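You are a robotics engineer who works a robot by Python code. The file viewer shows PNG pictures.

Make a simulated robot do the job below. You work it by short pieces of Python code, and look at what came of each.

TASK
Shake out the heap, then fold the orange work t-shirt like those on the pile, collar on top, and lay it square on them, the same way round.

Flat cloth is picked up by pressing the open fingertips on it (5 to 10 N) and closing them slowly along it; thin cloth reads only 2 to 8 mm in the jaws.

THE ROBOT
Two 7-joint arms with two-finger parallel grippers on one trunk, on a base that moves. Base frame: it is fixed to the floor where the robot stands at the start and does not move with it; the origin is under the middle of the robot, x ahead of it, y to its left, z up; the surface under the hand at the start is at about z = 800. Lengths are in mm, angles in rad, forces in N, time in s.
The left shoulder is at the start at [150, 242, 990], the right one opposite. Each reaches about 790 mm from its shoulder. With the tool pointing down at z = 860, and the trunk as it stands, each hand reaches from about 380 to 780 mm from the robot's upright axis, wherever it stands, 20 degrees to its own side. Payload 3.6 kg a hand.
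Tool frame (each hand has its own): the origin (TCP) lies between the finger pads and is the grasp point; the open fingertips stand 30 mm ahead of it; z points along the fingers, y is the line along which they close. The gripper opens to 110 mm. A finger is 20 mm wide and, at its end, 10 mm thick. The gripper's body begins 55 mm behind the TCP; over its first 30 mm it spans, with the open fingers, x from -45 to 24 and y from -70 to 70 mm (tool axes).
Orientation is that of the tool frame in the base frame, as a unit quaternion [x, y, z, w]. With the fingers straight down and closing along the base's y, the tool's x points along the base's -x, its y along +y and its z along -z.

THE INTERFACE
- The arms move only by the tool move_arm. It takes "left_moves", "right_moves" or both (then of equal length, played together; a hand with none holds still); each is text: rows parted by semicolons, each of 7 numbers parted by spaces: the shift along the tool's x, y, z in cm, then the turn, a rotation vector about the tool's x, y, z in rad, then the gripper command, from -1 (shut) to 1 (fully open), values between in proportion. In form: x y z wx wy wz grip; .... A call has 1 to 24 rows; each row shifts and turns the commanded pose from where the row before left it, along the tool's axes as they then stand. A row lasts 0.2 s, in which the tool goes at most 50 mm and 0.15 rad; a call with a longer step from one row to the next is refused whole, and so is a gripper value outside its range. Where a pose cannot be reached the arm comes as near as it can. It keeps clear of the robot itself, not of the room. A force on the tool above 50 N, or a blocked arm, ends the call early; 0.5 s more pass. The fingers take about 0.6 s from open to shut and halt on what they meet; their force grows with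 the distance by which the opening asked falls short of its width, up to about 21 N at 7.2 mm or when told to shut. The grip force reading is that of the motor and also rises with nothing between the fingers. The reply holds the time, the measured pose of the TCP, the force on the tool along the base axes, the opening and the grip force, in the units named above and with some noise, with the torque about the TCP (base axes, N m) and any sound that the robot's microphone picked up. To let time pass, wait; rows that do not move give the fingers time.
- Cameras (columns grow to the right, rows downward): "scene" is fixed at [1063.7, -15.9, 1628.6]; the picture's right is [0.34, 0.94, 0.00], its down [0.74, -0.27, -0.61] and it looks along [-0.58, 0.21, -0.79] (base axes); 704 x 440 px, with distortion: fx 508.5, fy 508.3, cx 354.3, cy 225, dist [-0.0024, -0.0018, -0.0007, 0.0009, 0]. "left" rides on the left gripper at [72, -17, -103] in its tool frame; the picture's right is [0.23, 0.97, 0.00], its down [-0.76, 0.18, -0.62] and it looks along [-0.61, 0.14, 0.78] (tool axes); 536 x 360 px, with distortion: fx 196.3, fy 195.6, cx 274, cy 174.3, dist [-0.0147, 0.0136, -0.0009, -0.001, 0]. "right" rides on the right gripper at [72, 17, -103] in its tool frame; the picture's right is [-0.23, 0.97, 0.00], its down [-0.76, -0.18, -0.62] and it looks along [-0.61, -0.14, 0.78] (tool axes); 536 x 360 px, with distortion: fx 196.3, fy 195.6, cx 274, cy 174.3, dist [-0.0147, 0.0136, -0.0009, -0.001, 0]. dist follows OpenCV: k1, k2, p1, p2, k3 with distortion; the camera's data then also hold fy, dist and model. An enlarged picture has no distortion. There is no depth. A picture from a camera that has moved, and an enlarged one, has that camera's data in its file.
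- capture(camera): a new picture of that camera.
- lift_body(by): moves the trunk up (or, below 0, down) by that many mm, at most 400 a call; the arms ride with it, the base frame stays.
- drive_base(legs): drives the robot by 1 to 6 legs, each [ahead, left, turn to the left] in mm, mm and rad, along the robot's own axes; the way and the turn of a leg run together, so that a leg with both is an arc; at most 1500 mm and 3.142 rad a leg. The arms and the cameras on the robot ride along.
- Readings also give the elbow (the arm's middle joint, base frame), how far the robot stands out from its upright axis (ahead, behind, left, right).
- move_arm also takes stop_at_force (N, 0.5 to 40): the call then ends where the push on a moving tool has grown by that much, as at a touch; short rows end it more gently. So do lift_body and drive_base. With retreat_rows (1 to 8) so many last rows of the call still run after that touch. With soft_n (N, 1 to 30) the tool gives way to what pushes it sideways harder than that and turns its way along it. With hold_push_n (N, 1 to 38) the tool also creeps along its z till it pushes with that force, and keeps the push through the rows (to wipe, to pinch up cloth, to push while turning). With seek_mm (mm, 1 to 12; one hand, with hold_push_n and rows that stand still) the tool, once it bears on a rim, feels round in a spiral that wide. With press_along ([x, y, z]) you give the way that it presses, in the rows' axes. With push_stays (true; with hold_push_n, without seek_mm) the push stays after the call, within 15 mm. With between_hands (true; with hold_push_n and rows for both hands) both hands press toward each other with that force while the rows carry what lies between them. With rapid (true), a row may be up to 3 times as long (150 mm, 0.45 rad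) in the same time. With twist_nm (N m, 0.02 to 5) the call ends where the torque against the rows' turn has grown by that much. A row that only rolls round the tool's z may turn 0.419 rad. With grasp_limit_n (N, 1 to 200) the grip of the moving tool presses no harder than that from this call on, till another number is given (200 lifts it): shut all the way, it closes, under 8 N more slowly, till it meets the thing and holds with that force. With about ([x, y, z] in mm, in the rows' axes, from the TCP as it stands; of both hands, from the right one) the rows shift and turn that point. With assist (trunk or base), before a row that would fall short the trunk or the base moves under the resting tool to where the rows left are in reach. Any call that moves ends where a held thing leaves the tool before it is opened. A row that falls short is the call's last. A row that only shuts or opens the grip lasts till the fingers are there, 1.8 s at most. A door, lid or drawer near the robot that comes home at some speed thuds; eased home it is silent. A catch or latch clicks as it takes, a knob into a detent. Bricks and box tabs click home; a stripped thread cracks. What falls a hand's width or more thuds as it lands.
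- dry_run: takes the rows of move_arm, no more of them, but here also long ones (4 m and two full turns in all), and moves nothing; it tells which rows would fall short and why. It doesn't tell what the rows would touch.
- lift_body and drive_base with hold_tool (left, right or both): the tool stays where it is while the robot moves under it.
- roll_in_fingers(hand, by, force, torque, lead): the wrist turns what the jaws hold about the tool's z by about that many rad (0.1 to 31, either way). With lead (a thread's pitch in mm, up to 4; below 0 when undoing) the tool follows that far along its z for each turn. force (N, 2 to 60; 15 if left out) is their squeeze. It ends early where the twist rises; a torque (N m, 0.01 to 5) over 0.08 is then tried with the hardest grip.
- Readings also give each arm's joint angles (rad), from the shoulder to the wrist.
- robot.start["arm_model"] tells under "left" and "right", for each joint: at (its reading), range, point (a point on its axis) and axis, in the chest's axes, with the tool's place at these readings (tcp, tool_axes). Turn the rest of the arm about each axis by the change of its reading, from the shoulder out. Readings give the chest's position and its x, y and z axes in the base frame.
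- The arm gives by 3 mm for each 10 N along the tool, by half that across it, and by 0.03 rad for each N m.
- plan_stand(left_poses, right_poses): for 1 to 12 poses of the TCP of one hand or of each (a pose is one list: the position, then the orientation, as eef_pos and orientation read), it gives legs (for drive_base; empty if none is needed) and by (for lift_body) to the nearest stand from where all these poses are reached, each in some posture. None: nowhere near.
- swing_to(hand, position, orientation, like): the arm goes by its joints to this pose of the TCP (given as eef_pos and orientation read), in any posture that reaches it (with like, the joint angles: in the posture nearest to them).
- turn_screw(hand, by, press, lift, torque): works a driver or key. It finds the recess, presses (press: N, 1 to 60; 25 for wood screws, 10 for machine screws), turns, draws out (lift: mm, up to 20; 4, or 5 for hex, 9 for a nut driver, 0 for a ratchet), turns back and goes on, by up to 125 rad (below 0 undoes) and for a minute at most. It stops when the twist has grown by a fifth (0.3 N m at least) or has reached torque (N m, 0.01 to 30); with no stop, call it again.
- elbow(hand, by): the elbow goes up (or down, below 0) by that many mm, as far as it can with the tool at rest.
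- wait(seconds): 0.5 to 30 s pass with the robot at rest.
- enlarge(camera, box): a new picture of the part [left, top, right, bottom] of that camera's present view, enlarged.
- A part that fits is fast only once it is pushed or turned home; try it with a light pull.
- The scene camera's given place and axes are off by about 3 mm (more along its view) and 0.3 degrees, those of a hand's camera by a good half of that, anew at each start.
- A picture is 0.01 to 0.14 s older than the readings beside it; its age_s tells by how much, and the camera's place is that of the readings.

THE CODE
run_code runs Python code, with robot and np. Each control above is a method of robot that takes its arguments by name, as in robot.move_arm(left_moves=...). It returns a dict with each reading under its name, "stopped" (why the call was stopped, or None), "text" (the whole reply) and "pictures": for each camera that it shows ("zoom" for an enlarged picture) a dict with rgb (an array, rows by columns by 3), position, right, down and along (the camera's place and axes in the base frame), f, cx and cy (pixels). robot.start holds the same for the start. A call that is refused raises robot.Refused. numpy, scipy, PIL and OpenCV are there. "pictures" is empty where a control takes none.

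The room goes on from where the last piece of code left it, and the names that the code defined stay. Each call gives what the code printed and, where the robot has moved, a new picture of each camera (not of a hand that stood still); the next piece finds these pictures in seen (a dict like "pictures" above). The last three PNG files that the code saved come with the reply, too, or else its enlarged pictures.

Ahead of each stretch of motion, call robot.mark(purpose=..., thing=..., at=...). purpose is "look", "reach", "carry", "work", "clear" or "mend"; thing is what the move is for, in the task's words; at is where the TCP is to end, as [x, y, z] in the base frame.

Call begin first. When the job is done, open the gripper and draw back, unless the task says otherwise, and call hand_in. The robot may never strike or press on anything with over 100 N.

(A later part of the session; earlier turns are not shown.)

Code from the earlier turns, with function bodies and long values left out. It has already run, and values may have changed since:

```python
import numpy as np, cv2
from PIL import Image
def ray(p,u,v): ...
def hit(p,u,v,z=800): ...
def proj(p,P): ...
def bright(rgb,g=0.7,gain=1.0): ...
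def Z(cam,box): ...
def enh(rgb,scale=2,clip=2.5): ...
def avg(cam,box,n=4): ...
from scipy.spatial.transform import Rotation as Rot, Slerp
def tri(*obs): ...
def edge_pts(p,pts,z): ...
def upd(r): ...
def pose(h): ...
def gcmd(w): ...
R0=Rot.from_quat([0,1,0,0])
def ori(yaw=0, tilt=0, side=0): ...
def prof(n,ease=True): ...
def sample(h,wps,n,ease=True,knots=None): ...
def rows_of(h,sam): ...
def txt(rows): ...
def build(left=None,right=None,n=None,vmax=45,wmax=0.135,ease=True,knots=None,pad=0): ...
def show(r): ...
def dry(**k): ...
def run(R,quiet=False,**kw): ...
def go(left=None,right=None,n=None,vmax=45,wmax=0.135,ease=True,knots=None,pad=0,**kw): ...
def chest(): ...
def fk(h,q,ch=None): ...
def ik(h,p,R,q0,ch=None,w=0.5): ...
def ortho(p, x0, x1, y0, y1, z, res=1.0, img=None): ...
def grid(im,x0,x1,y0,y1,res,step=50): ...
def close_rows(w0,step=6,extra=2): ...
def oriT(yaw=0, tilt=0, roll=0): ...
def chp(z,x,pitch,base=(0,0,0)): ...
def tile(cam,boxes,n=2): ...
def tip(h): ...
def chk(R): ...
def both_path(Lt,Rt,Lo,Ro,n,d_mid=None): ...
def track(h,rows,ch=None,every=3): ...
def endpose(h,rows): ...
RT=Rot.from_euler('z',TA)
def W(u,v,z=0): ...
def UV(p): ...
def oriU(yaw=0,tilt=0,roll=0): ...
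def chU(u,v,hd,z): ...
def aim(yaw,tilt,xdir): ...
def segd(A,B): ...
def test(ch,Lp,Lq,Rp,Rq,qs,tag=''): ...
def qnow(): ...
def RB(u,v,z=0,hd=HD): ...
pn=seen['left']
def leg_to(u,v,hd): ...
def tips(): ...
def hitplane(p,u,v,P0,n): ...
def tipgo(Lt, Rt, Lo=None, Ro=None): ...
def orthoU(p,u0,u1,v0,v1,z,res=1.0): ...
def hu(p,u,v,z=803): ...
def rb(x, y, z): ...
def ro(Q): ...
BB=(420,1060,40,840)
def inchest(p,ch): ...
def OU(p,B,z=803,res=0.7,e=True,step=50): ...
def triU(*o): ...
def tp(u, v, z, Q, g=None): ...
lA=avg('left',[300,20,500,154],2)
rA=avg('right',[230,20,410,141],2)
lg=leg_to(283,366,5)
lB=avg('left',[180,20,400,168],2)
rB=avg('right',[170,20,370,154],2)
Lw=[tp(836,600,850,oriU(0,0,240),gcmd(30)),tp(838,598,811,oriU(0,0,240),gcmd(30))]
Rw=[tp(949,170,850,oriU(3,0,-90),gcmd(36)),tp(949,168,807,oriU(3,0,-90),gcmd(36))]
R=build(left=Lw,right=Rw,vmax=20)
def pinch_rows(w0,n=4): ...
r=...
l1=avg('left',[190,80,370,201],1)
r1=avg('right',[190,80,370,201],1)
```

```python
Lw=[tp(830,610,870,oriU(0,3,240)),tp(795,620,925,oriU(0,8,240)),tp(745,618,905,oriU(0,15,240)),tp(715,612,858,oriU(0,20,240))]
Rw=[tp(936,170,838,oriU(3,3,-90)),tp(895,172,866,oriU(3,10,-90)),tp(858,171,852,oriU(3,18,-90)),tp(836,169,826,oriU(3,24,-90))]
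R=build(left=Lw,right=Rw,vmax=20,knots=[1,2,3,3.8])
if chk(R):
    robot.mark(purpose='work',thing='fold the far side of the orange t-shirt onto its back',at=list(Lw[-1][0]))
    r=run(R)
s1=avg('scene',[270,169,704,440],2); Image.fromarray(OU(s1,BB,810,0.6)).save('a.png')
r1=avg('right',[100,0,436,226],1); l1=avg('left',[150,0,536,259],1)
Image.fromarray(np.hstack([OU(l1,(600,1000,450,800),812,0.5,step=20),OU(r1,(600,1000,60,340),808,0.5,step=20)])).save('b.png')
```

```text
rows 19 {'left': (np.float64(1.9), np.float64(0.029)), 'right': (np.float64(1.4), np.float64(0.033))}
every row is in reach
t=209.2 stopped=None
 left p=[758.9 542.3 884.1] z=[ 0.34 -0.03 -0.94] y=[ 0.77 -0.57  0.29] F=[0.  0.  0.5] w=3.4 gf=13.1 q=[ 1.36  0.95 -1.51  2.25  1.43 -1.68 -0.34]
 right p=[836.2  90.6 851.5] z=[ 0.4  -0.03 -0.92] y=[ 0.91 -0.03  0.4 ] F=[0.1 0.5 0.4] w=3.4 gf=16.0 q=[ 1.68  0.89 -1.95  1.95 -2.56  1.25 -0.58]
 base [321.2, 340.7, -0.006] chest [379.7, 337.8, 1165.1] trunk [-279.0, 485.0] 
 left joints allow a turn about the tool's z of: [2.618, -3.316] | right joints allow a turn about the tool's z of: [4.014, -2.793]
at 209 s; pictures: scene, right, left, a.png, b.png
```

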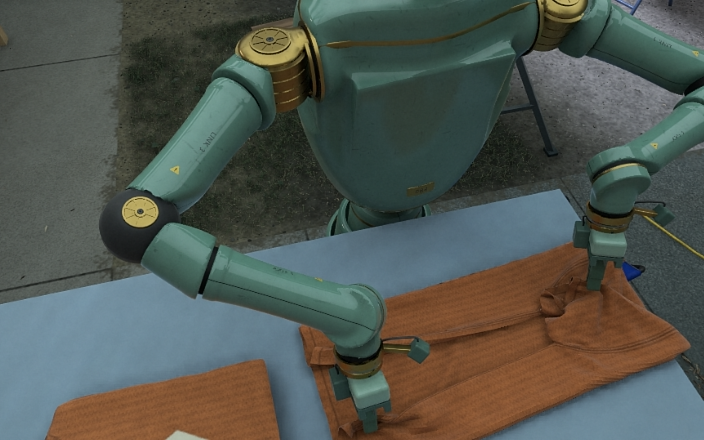

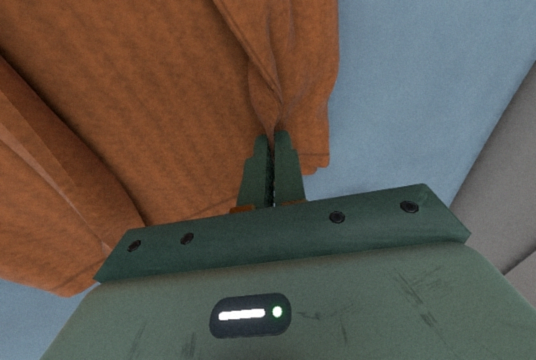

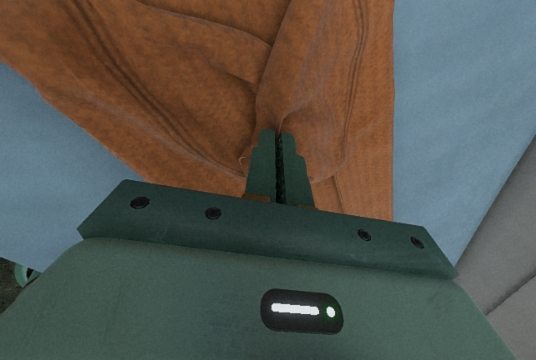

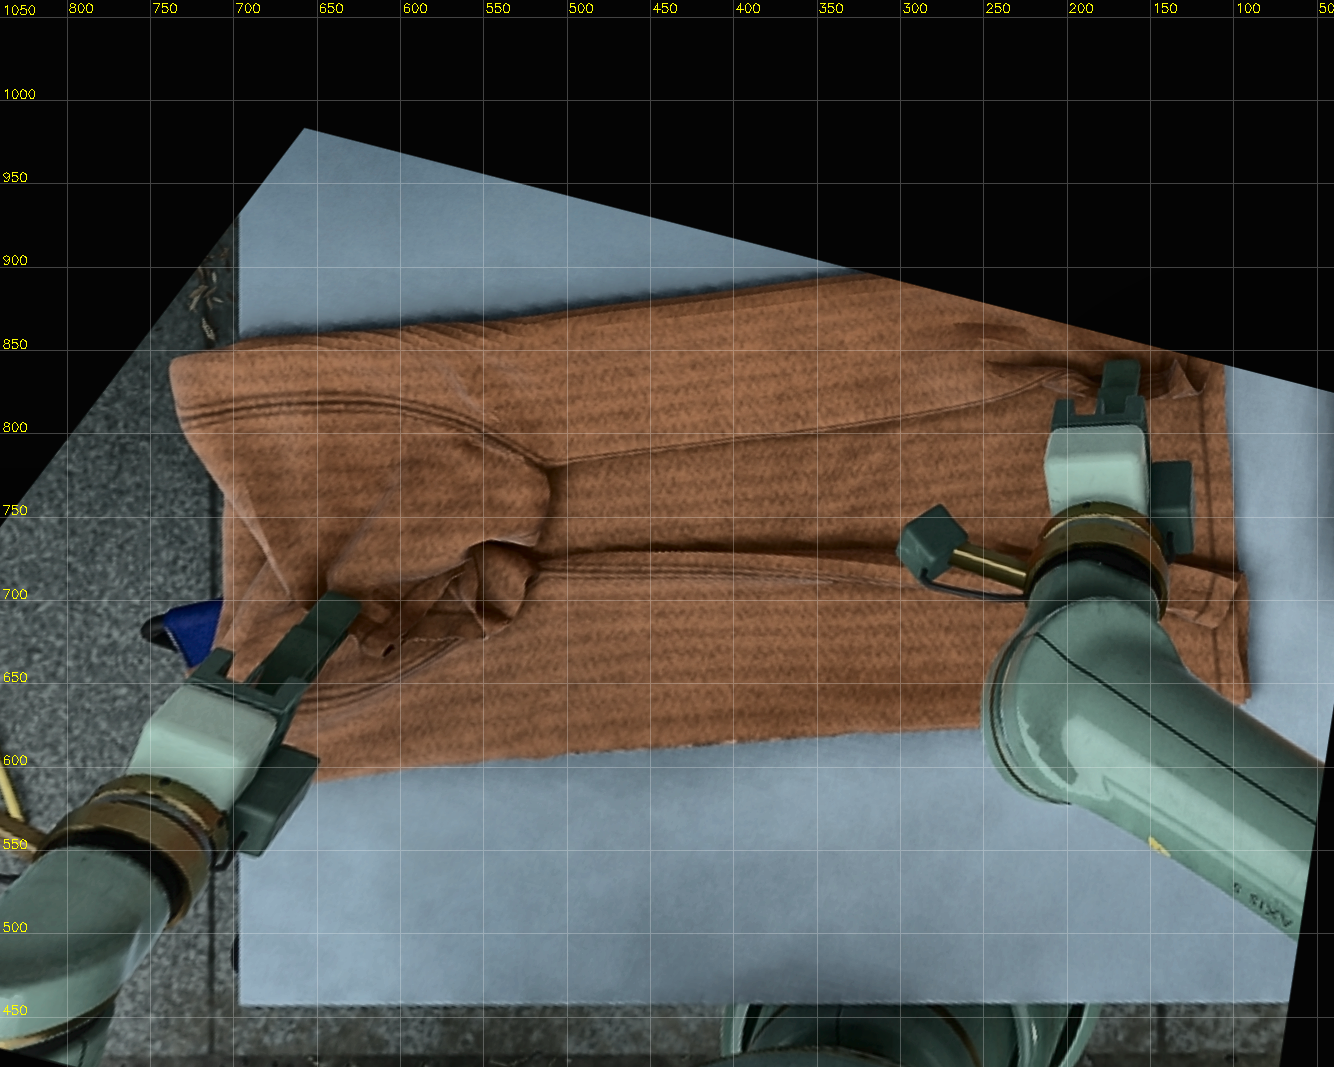

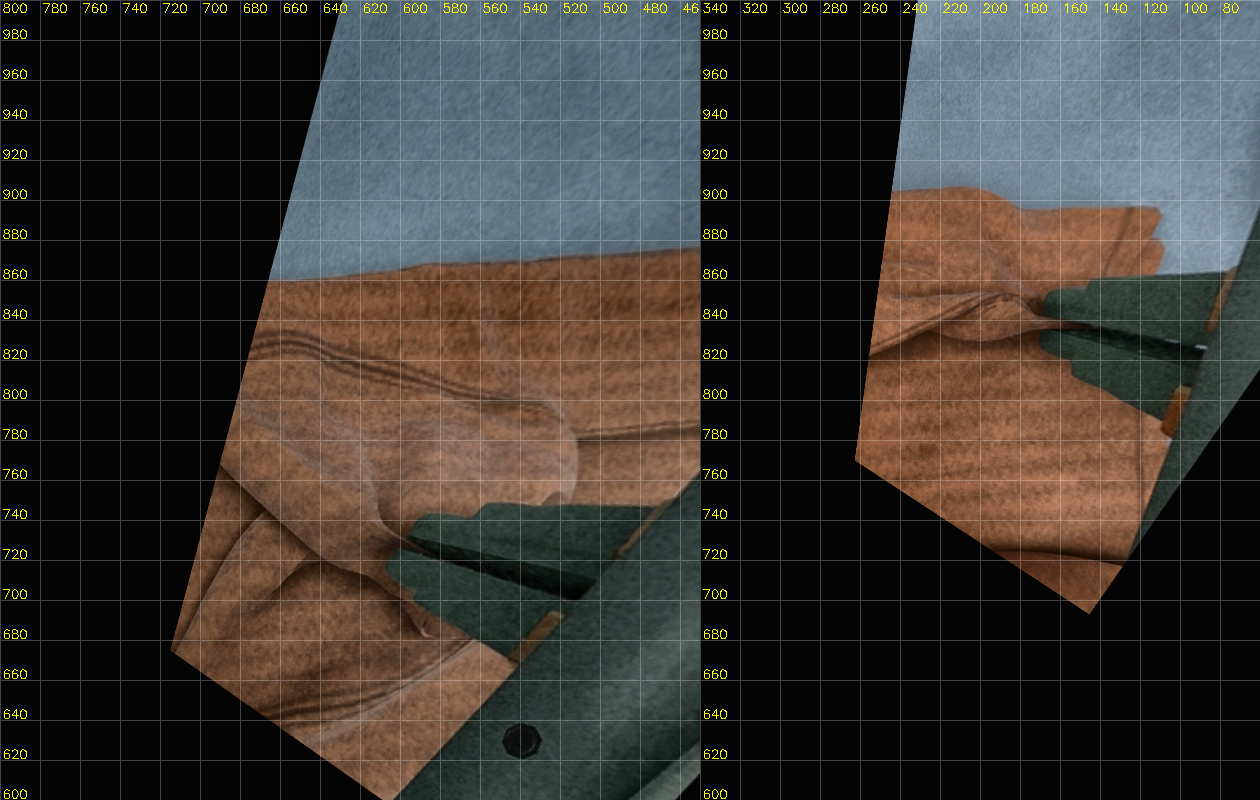

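```python
Lw=[tp(712,612,838,oriU(0,22,240))]; Rw=[tp(822,168,813,oriU(3,26,-90))]
R=build(left=Lw,right=Rw,vmax=10)
r=run(R)
Ql=pose('left')[1]; Qr=pose('right')[1]
Lw=[tp(697,614,850,Ql,gcmd(24)),tp(685,618,890,oriU(0,15,245),gcmd(30)),tp(690,600,960,oriU(0,0,275),gcmd(45))]
Rw=[tp(802,168,821,Qr,gcmd(22)),tp(785,172,865,oriU(3,18,-88),gcmd(30)),tp(850,230,960,oriU(3,5,-65),gcmd(45))]
R=build(left=Lw,right=Rw,vmax=25,knots=[1,2,4.2])
o={'left':np.vstack([np.r_[0,0,-0.2,0,0,0,gcmd(20)],R['left']]),'right':np.vstack([np.r_[0,0,-0.3,0,0,0,gcmd(18)],R['right']])}
if chk(o):
    robot.mark(purpose='clear',thing='far side of the orange t-shirt',at=list(Lw[-1][0]))
    r=run(o)
s1=avg('scene',[270,169,704,440],2); Image.fromarray(OU(s1,BB,810,0.6)).save('a.png')
for n,(u,v) in dict(a=(325,97),b=(340,167),c=(330,190)).items(): print(n,hit(dict(pn),u,v,0).round(),hit(dict(pn),u,v,100).round(),hit(dict(pn),u,v,600).round())
```

```text
t=210.3 stopped=None
 left p=[755.5 543.3 866. ] z=[ 0.38 -0.04 -0.93] y=[ 0.75 -0.57  0.33] F=[-0.1  0.3  0.6] w=3.4 gf=12.7 q=[ 1.3   0.97 -1.52  2.26  1.29 -1.61 -0.35]
 right p=[821.   89.7 840.2] z=[ 0.44 -0.01 -0.9 ] y=[ 0.9  -0.04  0.44] F=[0.4 0.6 1.1] w=3.5 gf=15.9 q=[ 1.64  0.92 -1.96  2.01 -2.68  1.23 -0.49]
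 base [321.2, 340.7, -0.006] chest [379.6, 337.7, 1165.2] trunk [-279.0, 485.0] 
 left joints allow a turn about the tool's z of: [2.618, -3.316] | right joints allow a turn about the tool's z of: [3.84, -2.967]
rows 16 {'left': (np.float64(1.7), np.float64(0.093)), 'right': (np.float64(2.5), np.float64(0.073))}
every row is in reach
t=214.0 stopped=None
 left p=[743.  532.7 991.6] z=[ 0.    0.01 -1.  ] y=[ 1.   -0.01 -0.  ] F=[-0.2  0.2  0.7] w=44.1 gf=0.0 q=[ 1.79  0.86 -1.56  2.11  2.26 -1.96  0.31]
 right p=[864.3 150.4 992. ] z=[ 0.08 -0.01 -1.  ] y=[0.92 0.39 0.08] F=[-0.2  0.5  0.4] w=44.7 gf=0.0 q=[ 2.01  0.62 -1.9   1.64 -1.92  1.62 -1.48]
 base [321.2, 340.7, -0.006] chest [379.8, 337.9, 1165.1] trunk [-279.0, 485.0] 
 left joints allow a turn about the tool's z of: [3.84, -3.142] | right joints allow a turn about the tool's z of: [4.887, -1.571]
a [  262. -1429.     0.] [  267. -1349.   100.] [ 290. -952.  600.]
b [ -450. -1311.     0.] [ -402. -1238.   100.] [-162. -877.  600.]
c [ -609. -1098.     0.] [ -551. -1038.   100.] [-263. -742.  600.]
at 214 s; pictures: scene, right, left, a.png
```

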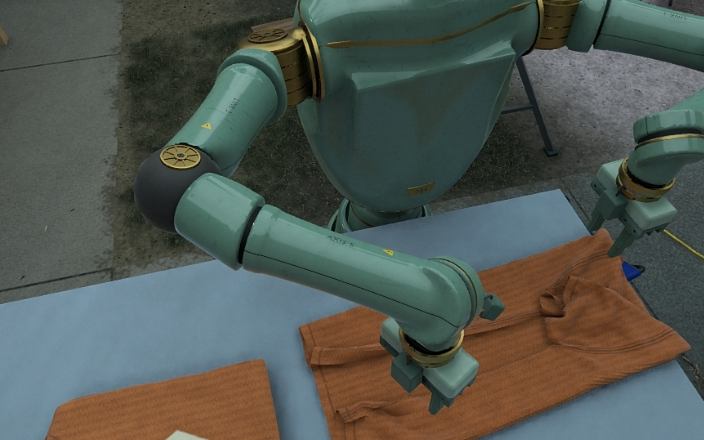

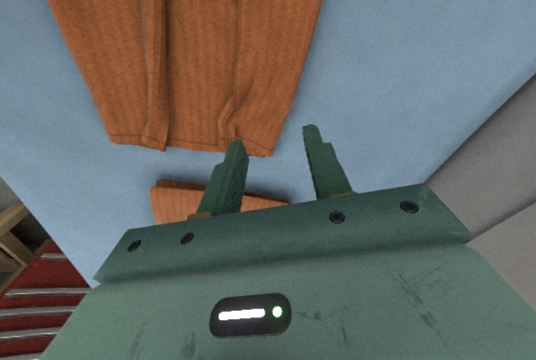

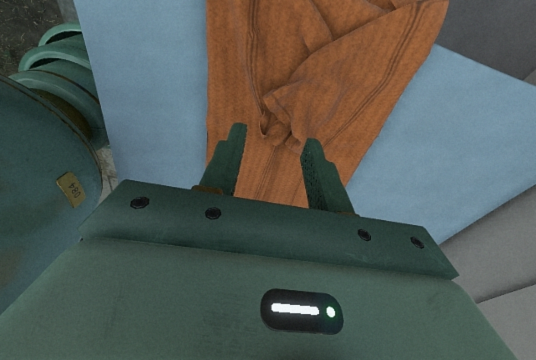

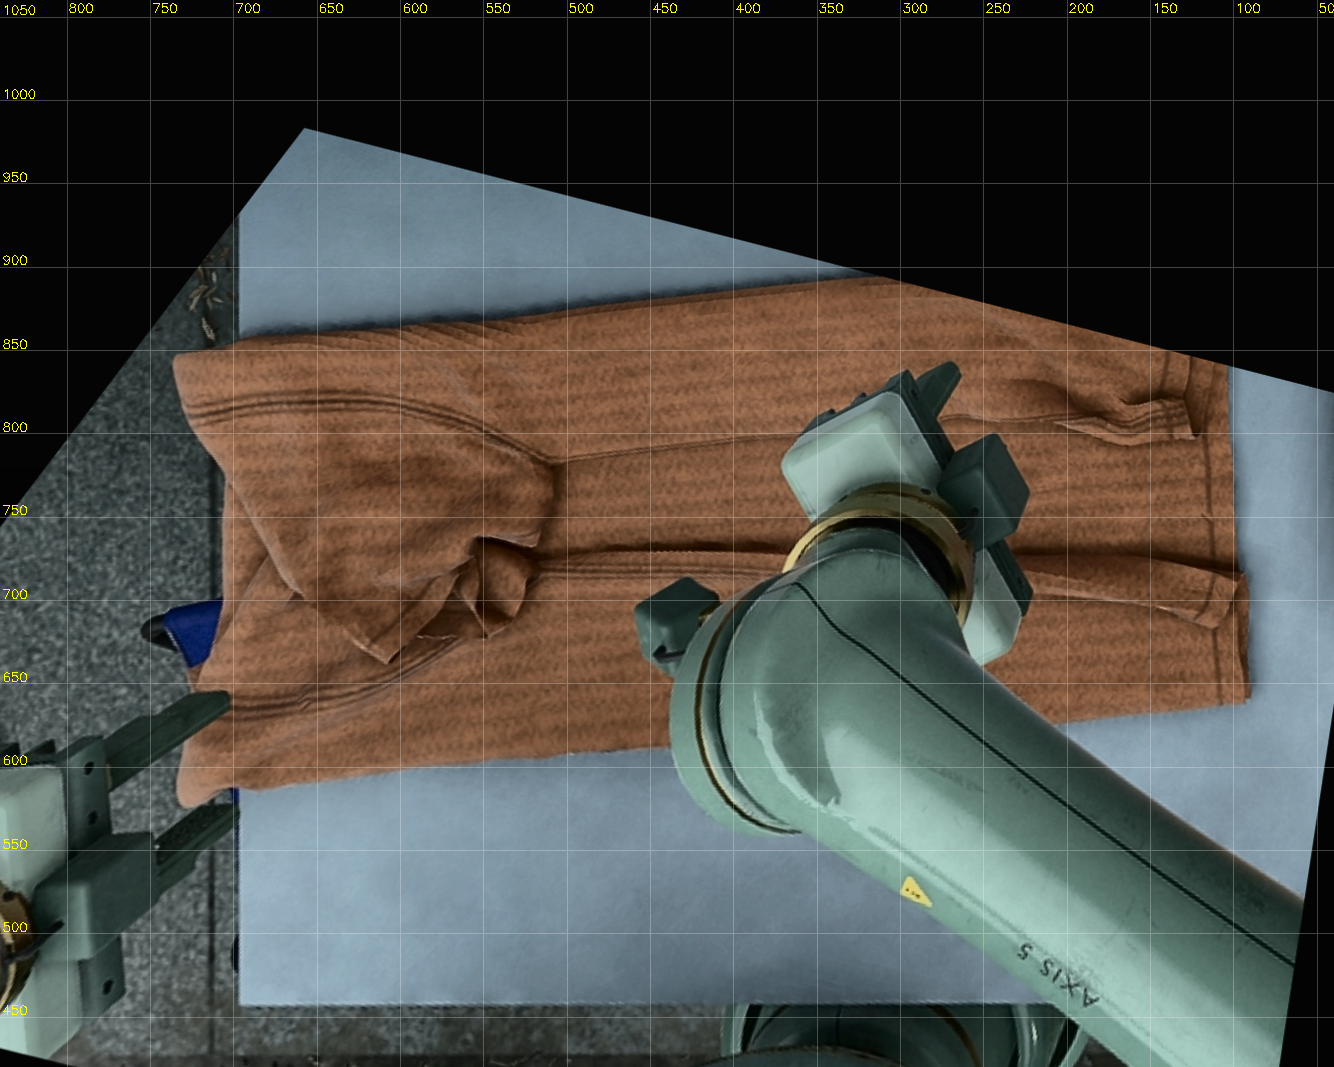

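```python
rH=avg('right',[60,0,360,201],2); Image.fromarray(OU(rH,(590,950,60,330),806,0.35,step=20)).save('b.png')
QL=aim(0,0,(-1,0,0)); QL=Rot.from_euler('z',4.5,degrees=True)*QL
qs=qnow()
test(chU(288,369,5,1165),W(612,712,950),QL,*pose('right'),qs,'now')
test(chU(288,369,45,1165),W(612,712,950),QL,W(828,715,950),QL,qs,'hover')
test(chU(288,369,45,1165),W(612,712,835),QL,W(828,718,835),QL,qs,'grasp')
R=build(left=[(W(612,712,950),QL,gcmd(50))],vmax=30)
if chk(R):
    robot.mark(purpose='reach',thing='shoulder corners of the folded strip (orange t-shirt)',at=list(W(612,712,950)))
    r=run(R)
    r=upd(robot.drive_base(legs=[leg_to(288,369,45)],hold_tool='left')); show(r); tips()
```

```text
now L [ 1.8  1.4 -1.7  2.4  2.1 -1.8  1.6] e0 R [ 2.   0.6 -1.9  1.6 -1.9  1.6 -1.5] e0 gap 483 elbz 1161.0 1225.0
hover L [ 1.7  0.3 -1.6  1.6  2.1 -1.9  1.3] e0 R [ 1.9  0.3 -1.9  1.  -1.8  1.7 -2.2] e0 gap 211 elbz 1150.0 1187.0
grasp L [ 1.5  0.2 -1.7  1.5  1.8 -1.7  1.2] e0 R [ 1.6  0.2 -1.9  0.8 -1.8  1.5 -2.2] e0 gap 208 elbz 1077.0 1116.0
rows 15 {'left': (np.float64(1.2), np.float64(0.131))}
every row is in reach
t=217.2 stopped=None
 left p=[675.9 650.9 949.5] z=[-0. -0. -1.] y=[ 0.02  1.   -0.  ] F=[0.  0.  0.5] w=50.1 gf=0.0 q=[ 1.83  1.35 -1.76  2.35  2.08 -1.79  1.54]
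 right p=[864.1 150.3 991.9] z=[ 0.08 -0.01 -1.  ] y=[0.92 0.39 0.08] F=[-0.2  0.4  0.4] w=44.7 gf=0.0 q=[ 2.01  0.63 -1.9   1.64 -1.92  1.61 -1.48]
 base [321.2, 340.7, -0.006] chest [379.6, 338.0, 1165.2] trunk [-279.0, 485.0] 
 left joints allow a turn about the tool's z of: [4.538, -1.396]
t=223.3 stopped=None
 left p=[672.9 655.3 949.8] z=[-0. -0. -1.] y=[-0.  1. -0.] F=[-0.2 -0.1  0.5] w=50.1 gf=0.0 q=[ 1.77  0.24 -1.68  1.61  2.15 -1.77  1.21]
 right p=[855.8 549.  991.8] z=[ 0.07  0.05 -1.  ] y=[0.45 0.89 0.07] F=[-0.4  0.2  0.4] w=44.7 gf=0.1 q=[ 2.01  0.63 -1.9   1.64 -1.92  1.61 -1.48]
 base [317.9, 337.1, 0.706] chest [365.3, 377.1, 1165.7] trunk [-279.0, 484.0] 
 
tipsUV [608. 716. 930.] [802. 628. 972.] d 216 baseUV [285. 366.] hd 45.9
at 223 s; pictures: scene, right, left, b.png
```

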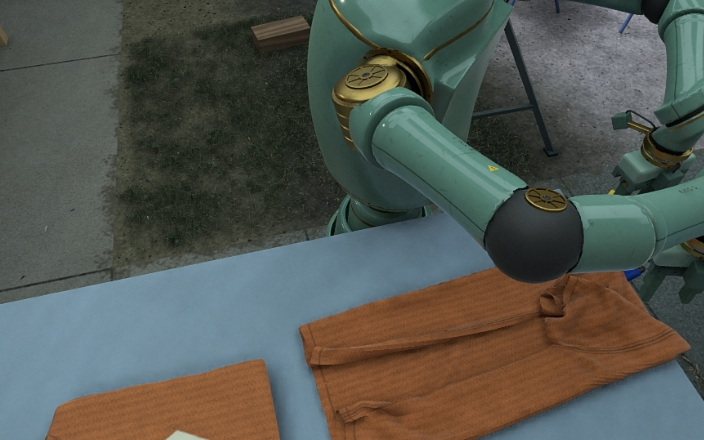

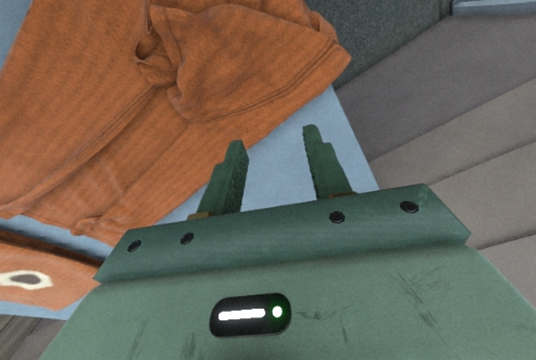

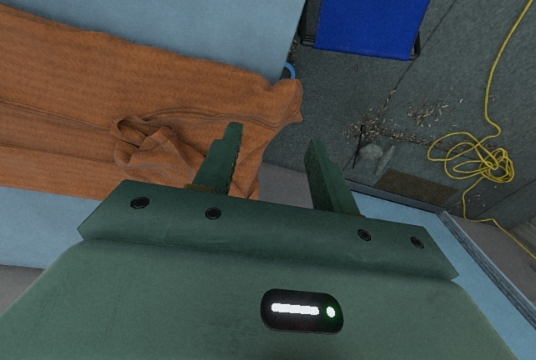

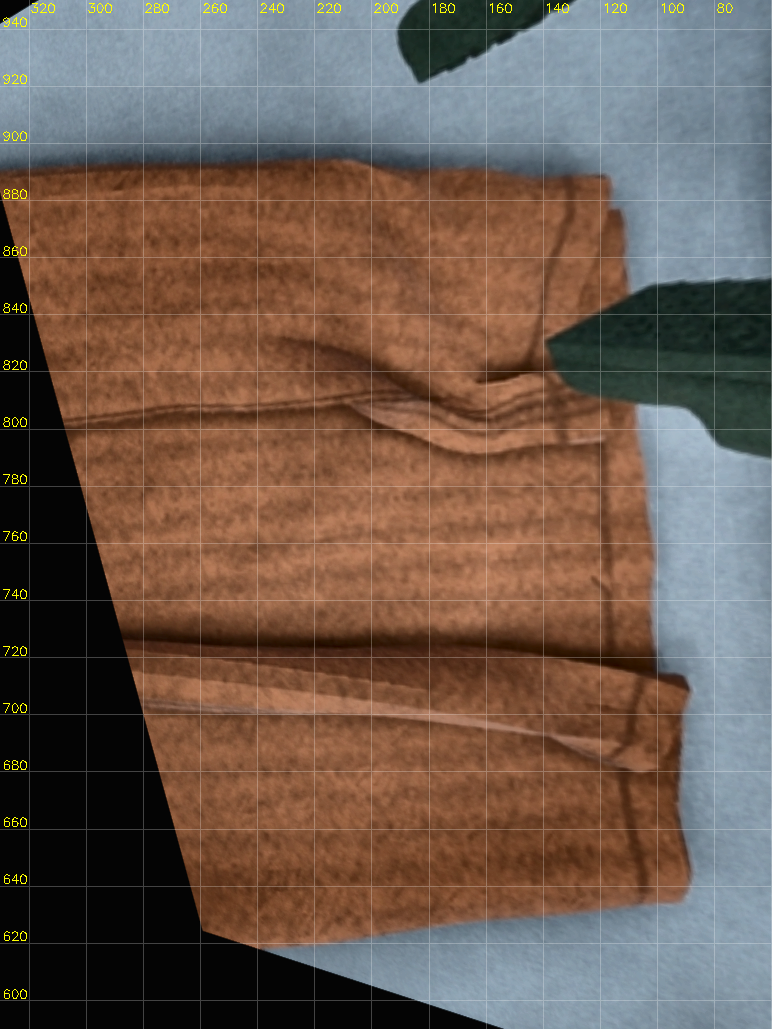

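```python
rA=avg('right',[230,0,400,114],2); sA=avg('scene',[610,290,704,380],2)
R=build(right=[(W(828,716,950),QL,gcmd(50))],vmax=25)
if chk(R): r=run(R)
rB=avg('right',[190,10,380,138],2); lB=avg('left',[180,45,350,159],2)
Image.fromarray(np.vstack([enh(lB['rgb'],2),enh(rB['rgb'],2)])).save('a.png')
Bn=(550,700,640,790); Bf=(740,890,640,790)
Image.fromarray(np.vstack([np.hstack([OU(rB,Bf,815,0.3,step=10),OU(rA,Bf,815,0.3,step=10)]),np.hstack([OU(lB,Bn,815,0.3,step=10),OU(s1,Bn,815,0.3,step=10)])])).save('b.png')
Image.fromarray(np.vstack([enh(rA['rgb'],2)[:, :1072],enh(sA['rgb'],2)[:, :1072]])).save('c.png')
```

```text
rows 7 {'right': (np.float64(2.0), np.float64(0.091))}
every row is in reach
t=225.1 stopped=None
 left p=[672.9 655.1 949.8] z=[-0. -0. -1.] y=[-0.  1. -0.] F=[-0.3  0.   0.6] w=50.1 gf=0.2 q=[ 1.77  0.24 -1.68  1.61  2.15 -1.77  1.22]
 right p=[891.5 634.7 950.3] z=[-0.  0. -1.] y=[ 0.02  1.   -0.  ] F=[-0.6  0.   0.4] w=50.5 gf=0.0 q=[ 1.86  0.27 -1.93  0.98 -1.77  1.64 -2.25]
 base [317.9, 337.1, 0.706] chest [365.4, 377.0, 1165.7] trunk [-279.0, 484.0] 
 right joints allow a turn about the tool's z of: [5.411, -0.698]
at 225 s; pictures: scene, right, a.png, b.png, c.png
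```

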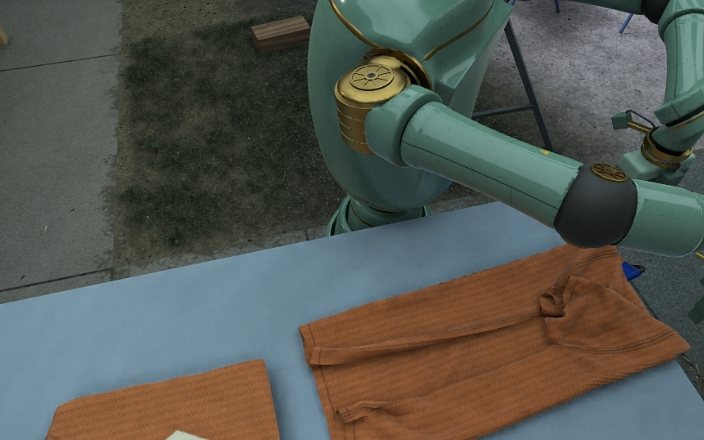

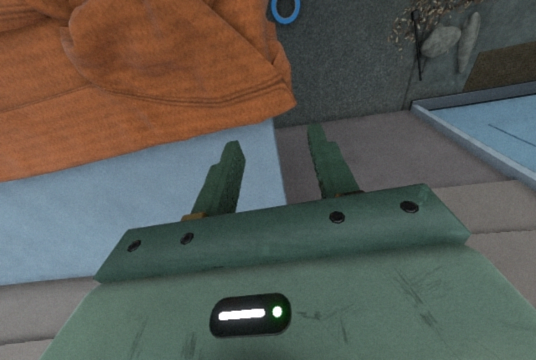

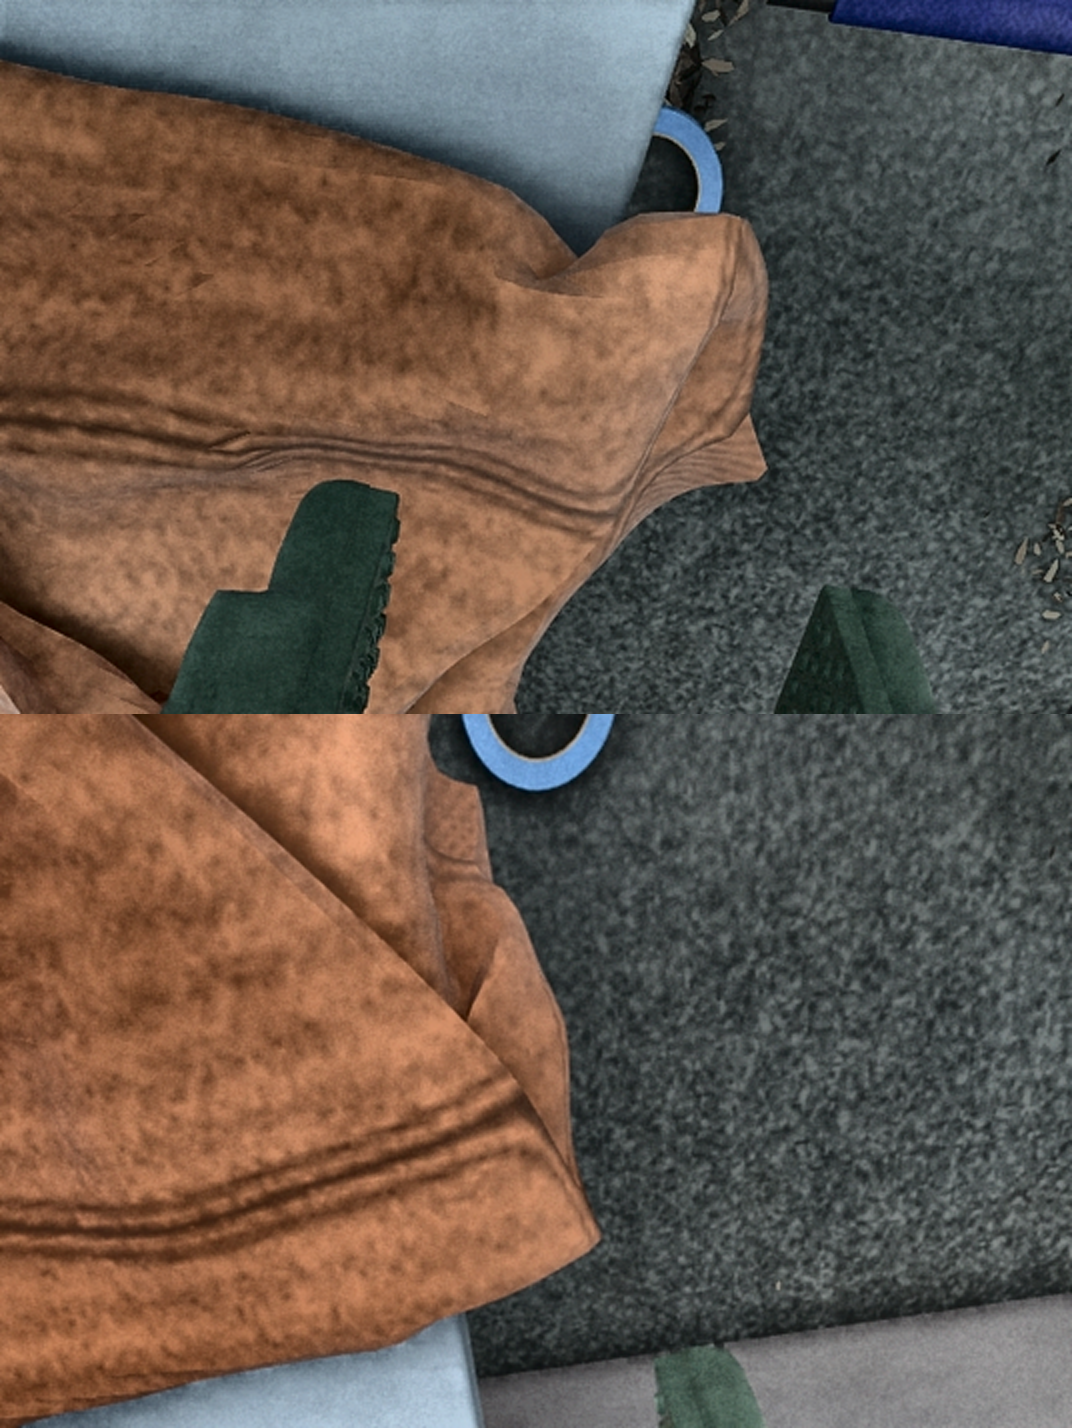

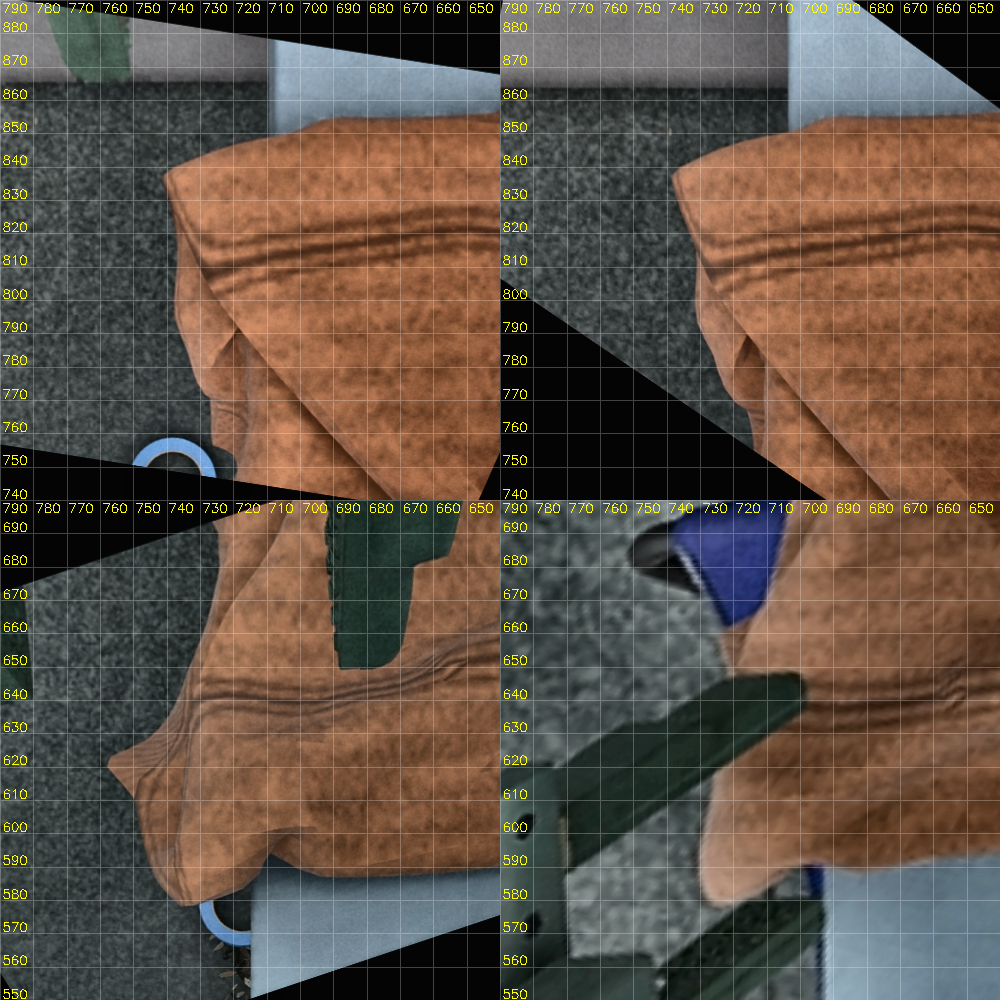

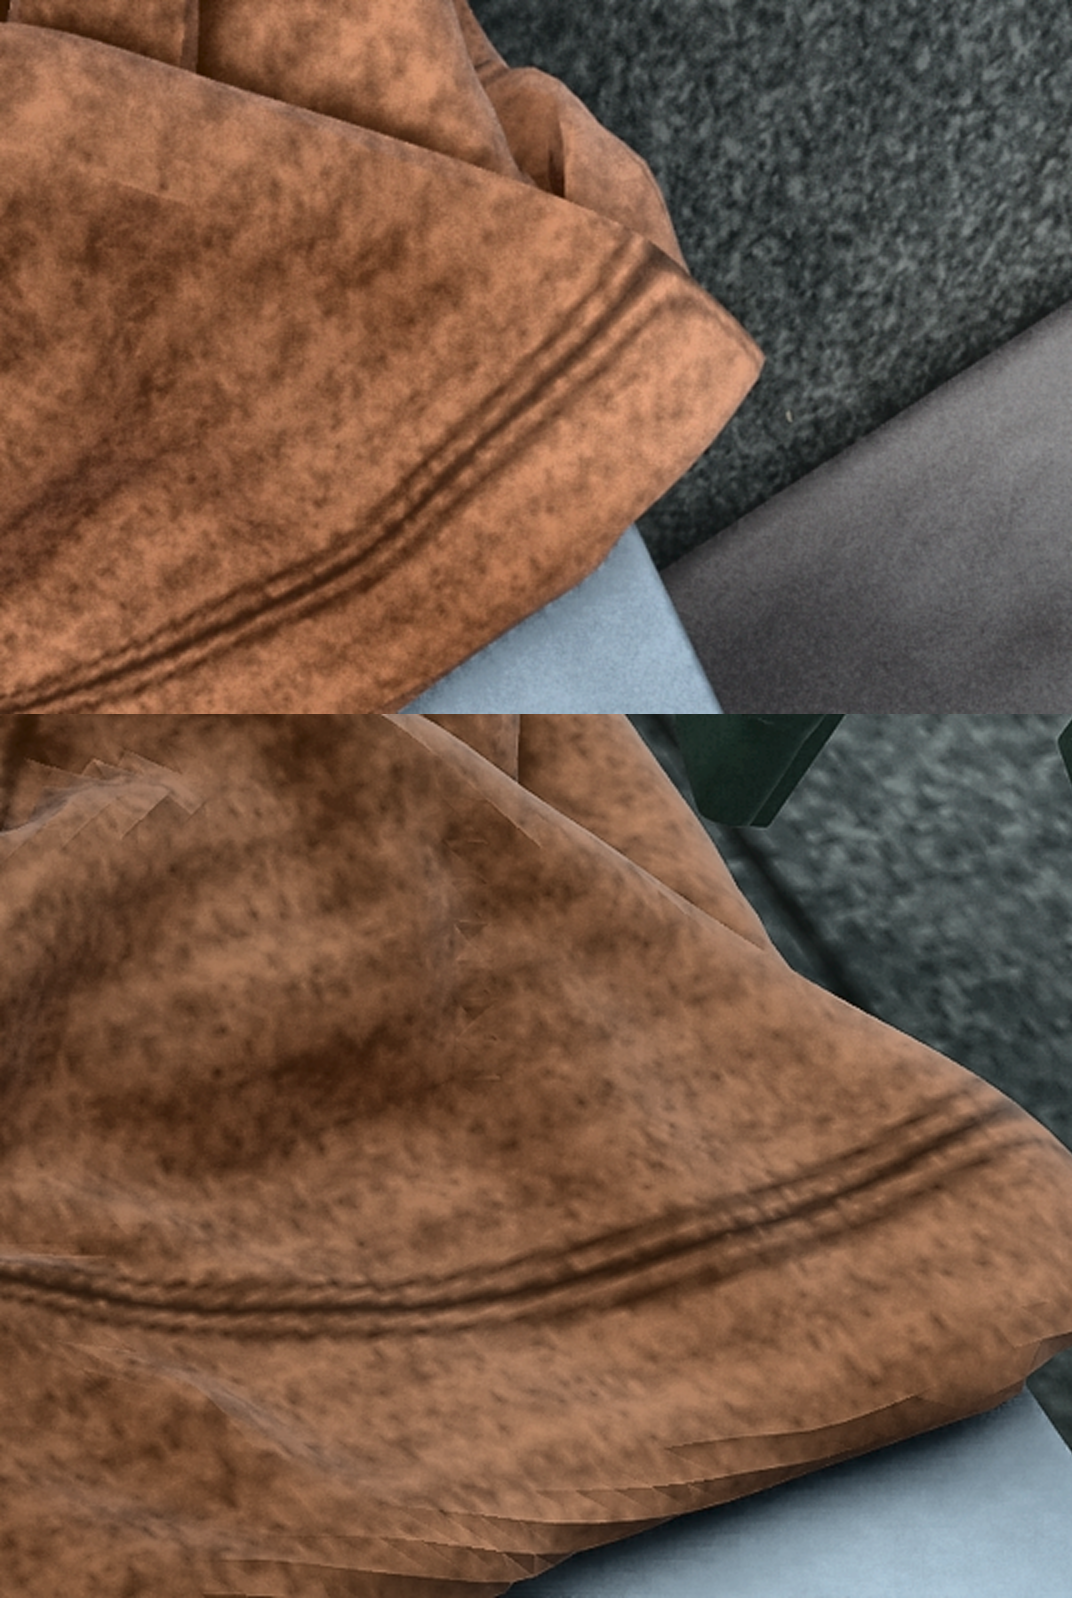

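```python
print('far tip',triU((rB,600/2,(1238-714)/2),(rA,765/2,358/2)),'T',triU((rB,533/2,(1112-714)/2),(rA,662/2,256/2)),'neck',triU((rB,490/2,(882-714)/2),(rA,510/2,68/2)))
print('table edge R',hu(rB,470/2,(1320-714)/2,800),hu(rA,636/2,527/2,800),' L',hu(lB,630/2,200/2,800),hu(lB,690/2,10/2,800))
AX=4.5
def lean(side,fwd=0,ax=None):
    # closing along the strip; side>0: fingers point toward +v; fwd>0: fingers point toward +u
    ax=AX if ax is None else ax
    return RT*Rot.from_euler('z',ax,degrees=True)*Rot.from_euler('x',side,degrees=True)*Rot.from_euler('y',-fwd,degrees=True)*R0
def pin(P,Q,w,sgn=1):  # TCP so that the pad edge of the -y (sgn=1) or +y (sgn=-1) finger is at P
    return (W(*P)-Q.apply([0,0,30])+sgn*Q.apply([0,w/2,0]),Q,gcmd(w))
for ln in (10,14,18):
    Lw=[pin((597,706,850),lean(-30),62),pin((597,703,811),lean(-30),62)]
    Rw=[pin((831,699,850),lean(-ln,4),56),pin((831,697,811),lean(-ln,4),56)]
    R=build(left=Lw,right=Rw,vmax=20); print(ln); chk(R); track('right',R['right'],every=30)
```

```text
far tip (array([841.6, 741.9, 803.6]), [0.2, 0.2]) T (array([811.9, 730. , 805.7]), [0.3, 0.3]) neck (array([774.4, 726.9, 759.7]), [0.0, 0.0])
table edge R [858. 709. 800.] [859. 706. 800.]  L [585. 716. 800.] [553. 716. 800.]
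10
rows 11 {'left': (np.float64(1.9), np.float64(0.08)), 'right': (np.float64(1.5), np.float64(0.036))}
every row is in reach
11 [891. 649. 836.] [ 1.54 -0.15 -2.06  0.2  -1.82  1.7  -2.57] 0.1 elbow [ 715.  453. 1090.]
14
rows 11 {'left': (np.float64(1.9), np.float64(0.08)), 'right': (np.float64(1.5), np.float64(0.047))}
right hand would fall short: row 7, 9 (row 7: the arm is stretched; short by 8.0 mm and 0.017 rad; the last pose is in reach with the trunk moved by -150.0 mm; with assist the robot looks for a place from which the rows are in reach)
11 [891. 650. 833.] [ 1.53 -0.17 -2.03  0.19 -1.91  1.76 -2.58] 11.0 elbow [ 711.  455. 1088.]
18
rows 11 {'left': (np.float64(1.9), np.float64(0.08)), 'right': (np.float64(1.7), np.float64(0.055))}
right hand would fall short: row 6, 7, 8, 10 (row 6: the arm is stretched; short by 5.0 mm and 0.017 rad; the last pose is in reach with the trunk moved by -150.0 mm; with assist the robot looks for a place from which the rows are in reach)
11 [891. 652. 831.] [ 1.53 -0.18 -2.03  0.19 -1.97  1.81 -2.6 ] 21.9 elbow [ 707.  457. 1087.]
at 225 s; pictures: scene
```

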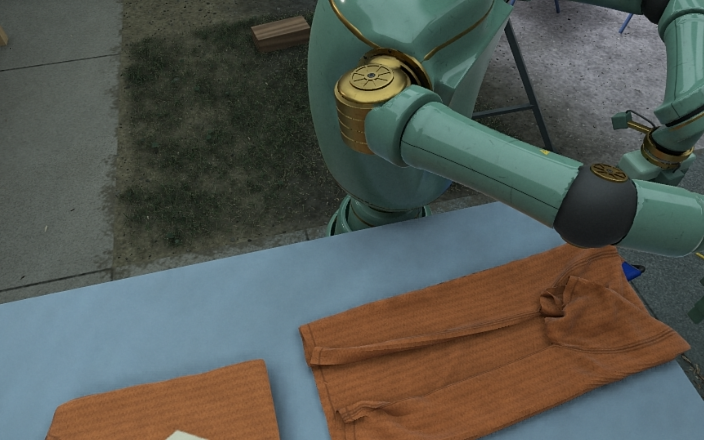

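```python
def tpq(u,v,z,Q): return tp(u,v,z,Q)[:2]
qs=qnow()
c1=chU(298,370,62,1165)
test(c1,*pose('left'),*pose('right'),qs,'held')
test(c1,*pin((597,706,808),lean(-30,5),62)[:2],*pin((831,697,808),lean(-27,8),62)[:2],qs,'grasp')
test(c1,*tpq(604,630,900,lean(-12,5)),*tpq(842,630,900,lean(-12,8)),qs,'a1')
test(c1,*tpq(613,525,1005,lean(5,5)),*tpq(853,540,1005,lean(5,15)),qs,'a2')
for f in (0.5,1): test(chU(298-48*f,370-265*f,62-24*f,1165),*tpq(613,525,1005,lean(5,5)),*tpq(853,540,1005,lean(20,25)),qs,'base%.1f'%f)
c2=chU(250,105,38,1165)
test(c2,*tpq(622,410,1085,lean(10,5)),*tpq(862,428,1085,lean(20,20)),qs,'peak')
test(c2,*tpq(635,260,960,lean(20,5)),*tpq(875,280,960,lean(25,10)),qs,'b1')
test(c2,*tpq(645,115,825,lean(28,5)),*tpq(885,135,825,lean(28,5)),qs,'end')
```

```text
held L [ 1.7 -0.1 -1.6  1.3  2.2 -1.8  1. ] e0 R [ 2.   0.8 -2.   1.5 -1.9  1.6 -2. ] e0 gap 220 elbz 1158.0 1201.0
grasp L [ 1.3 -0.  -1.5  1.   2.2 -1.6  0.4] e0 R [ 1.7  0.3 -2.2  0.8 -1.9  1.8 -2.3] e0 gap 222 elbz 1036.0 1119.0
a1 L [ 1.6 -0.1 -1.6  1.5  2.1 -1.6  1.1] e0 R [ 2.   0.9 -2.1  1.7 -2.1  1.8 -1.9] e0 gap 225 elbz 1125.0 1203.0
a2 L [ 2.1 -0.4 -1.6  1.6  2.3 -1.7  1.5] e14 R [ 2.3  1.5 -1.9  2.2 -2.4  2.  -2. ] e0 gap 195 elbz 1252.0 1183.0
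base0.5 L [ 2.   0.  -1.7  1.6  2.3 -1.8  1.3] e0 R [ 1.9  0.8 -1.7  1.8 -2.4  1.6 -1.7] e0 gap 173 elbz 1240.0 1201.0
base1.0 L [ 2.   0.4 -1.7  1.6  2.2 -1.9  1.1] e0 R [ 1.8 -0.  -1.6  0.7 -2.3  1.4 -2.1] e0 gap 173 elbz 1221.0 1181.0
peak L [ 2.2  0.2 -1.7  1.6  2.5 -1.9  1.4] e0 R [ 2.   0.4 -1.6  1.2 -2.2  1.6 -2.1] e0 gap 186 elbz 1301.0 1232.0
b1 L [ 2.1 -0.3 -1.9  1.5  2.3 -1.8  1.7] e0 R [ 1.7  0.9 -1.5  1.7 -2.   1.3 -2.1] e0 gap 215 elbz 1255.0 1155.0
end L [ 1.1 -0.4 -1.6  1.4  1.7 -2.6  2.1] e102 R [ 1.4  1.3 -1.6  1.7 -1.7  0.9 -2.5] e0 gap 229 elbz 987.0 1121.0
at 225 s; pictures: none, as the robot has not moved
```

```python
qs=qnow()
test(c1,*tpq(609,560,1020,lean(-5,5)),*tpq(849,575,1020,lean(0,15)),qs,'a2')
for f in (0.5,1): test(chU(298-20*f,370-180*f,62-36*f,1165),*tpq(609,560,1020,lean(-5,5)),*tpq(849,575,1020,lean(22,22)),qs,'base%.1f'%f)
c2=chU(278,30,26,1165)
test(c2,*tpq(628,330,1010,lean(12,5)),*tpq(868,350,1010,lean(25,15)),qs,'b1')
test(c2,*tpq(645,115,825,lean(28,5)),*tpq(885,135,825,lean(28,5)),qs,'end')
robot.mark(purpose='reach',thing='shoulder corners of the folded strip (orange t-shirt)',at=list(W(831,735,820)))
r=upd(robot.drive_base(legs=[leg_to(298,370,62)],hold_tool='both')); show(r); tips()
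Lw=[pin((597,709,860),lean(-30,3),62),pin((597,706,814),lean(-30,3),62)]
Rw=[pin((832,700,860),lean(-28,6),60),pin((832,697,814),lean(-28,6),60)]
R=build(left=Lw,right=Rw,vmax=20)
if chk(R):
    r=run(R)
    rB=avg('right',[170,70,400,224],1); lB=avg('left',[160,70,390,224],1)
    Image.fromarray(np.vstack([enh(lB['rgb'],2),enh(rB['rgb'],2)])).save('a.png')
```

```text
a2 L [ 2.  -0.3 -1.5  1.5  2.3 -1.8  1.4] e0 R [ 2.3  1.3 -2.   2.1 -2.3  2.  -2. ] e0 gap 202 elbz 1229.0 1218.0
base0.5 L [ 2.   0.3 -1.6  1.8  2.3 -1.8  1.4] e0 R [ 1.9  0.7 -1.7  1.8 -2.3  1.5 -1.7] e0 gap 198 elbz 1226.0 1211.0
base1.0 L [ 2.   0.9 -1.6  2.   2.4 -1.8  1.3] e0 R [ 1.8 -0.2 -1.6  0.8 -2.2  1.4 -2.1] e0 gap 198 elbz 1211.0 1192.0
b1 L [ 2.1  0.5 -1.8  2.   2.3 -1.9  1.7] e0 R [ 1.8  0.1 -1.5  1.1 -2.1  1.4 -2.1] e0 gap 206 elbz 1257.0 1181.0
end L [ 1.6 -0.4 -2.   1.4  2.1 -2.1  2.2] e0 R [ 1.4  0.8 -1.5  1.5 -1.9  1.  -2.3] e0 gap 209 elbz 1119.0 1081.0
t=227.9 stopped=None
 left p=[671.2 656.1 950.3] z=[ 0. -0. -1.] y=[-0.01  1.   -0.  ] F=[0.1 0.1 0.2] w=50.1 gf=0.1 q=[ 1.74 -0.13 -1.64  1.32  2.16 -1.81  1.03]
 right p=[890.6 635.7 950.5] z=[-0.  0. -1.] y=[0.01 1.   0.  ] F=[-0.6  0.1  0.4] w=50.5 gf=0.0 q=[ 1.97  0.82 -1.99  1.51 -1.86  1.59 -1.97]
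 base [330.5, 341.5, 0.99] chest [365.6, 391.9, 1165.8] trunk [-279.0, 484.0] 
 
tipsUV [606. 716. 930.] [827. 717. 931.] d 220 baseUV [297. 371.] hd 62.1
rows 11 {'left': (np.float64(2.0), np.float64(0.083)), 'right': (np.float64(1.9), np.float64(0.08))}
every row is in reach
t=230.5 stopped=None
 left p=[660.1 688.4 823.9] z=[ 0.04 -0.5  -0.86] y=[ 0.01  0.86 -0.5 ] F=[ 0.  -0.4  0.8] w=62.0 gf=0.1 q=[ 1.33 -0.05 -1.46  0.92  2.21 -1.69  0.42]
 right p=[891.3 656.8 826.3] z=[ 0.1  -0.47 -0.88] y=[ 0.01  0.88 -0.47] F=[-0.2  0.   0.7] w=58.7 gf=0.0 q=[ 1.66  0.26 -2.23  0.75 -1.86  1.86 -2.32]
 base [330.5, 341.5, 0.99] chest [365.8, 392.1, 1165.8] trunk [-279.0, 484.0] 
 left joints allow a turn about the tool's z of: [3.491, -2.793] | right joints allow a turn about the tool's z of: [5.411, -0.698]
at 231 s; pictures: scene, right, left, a.png
```

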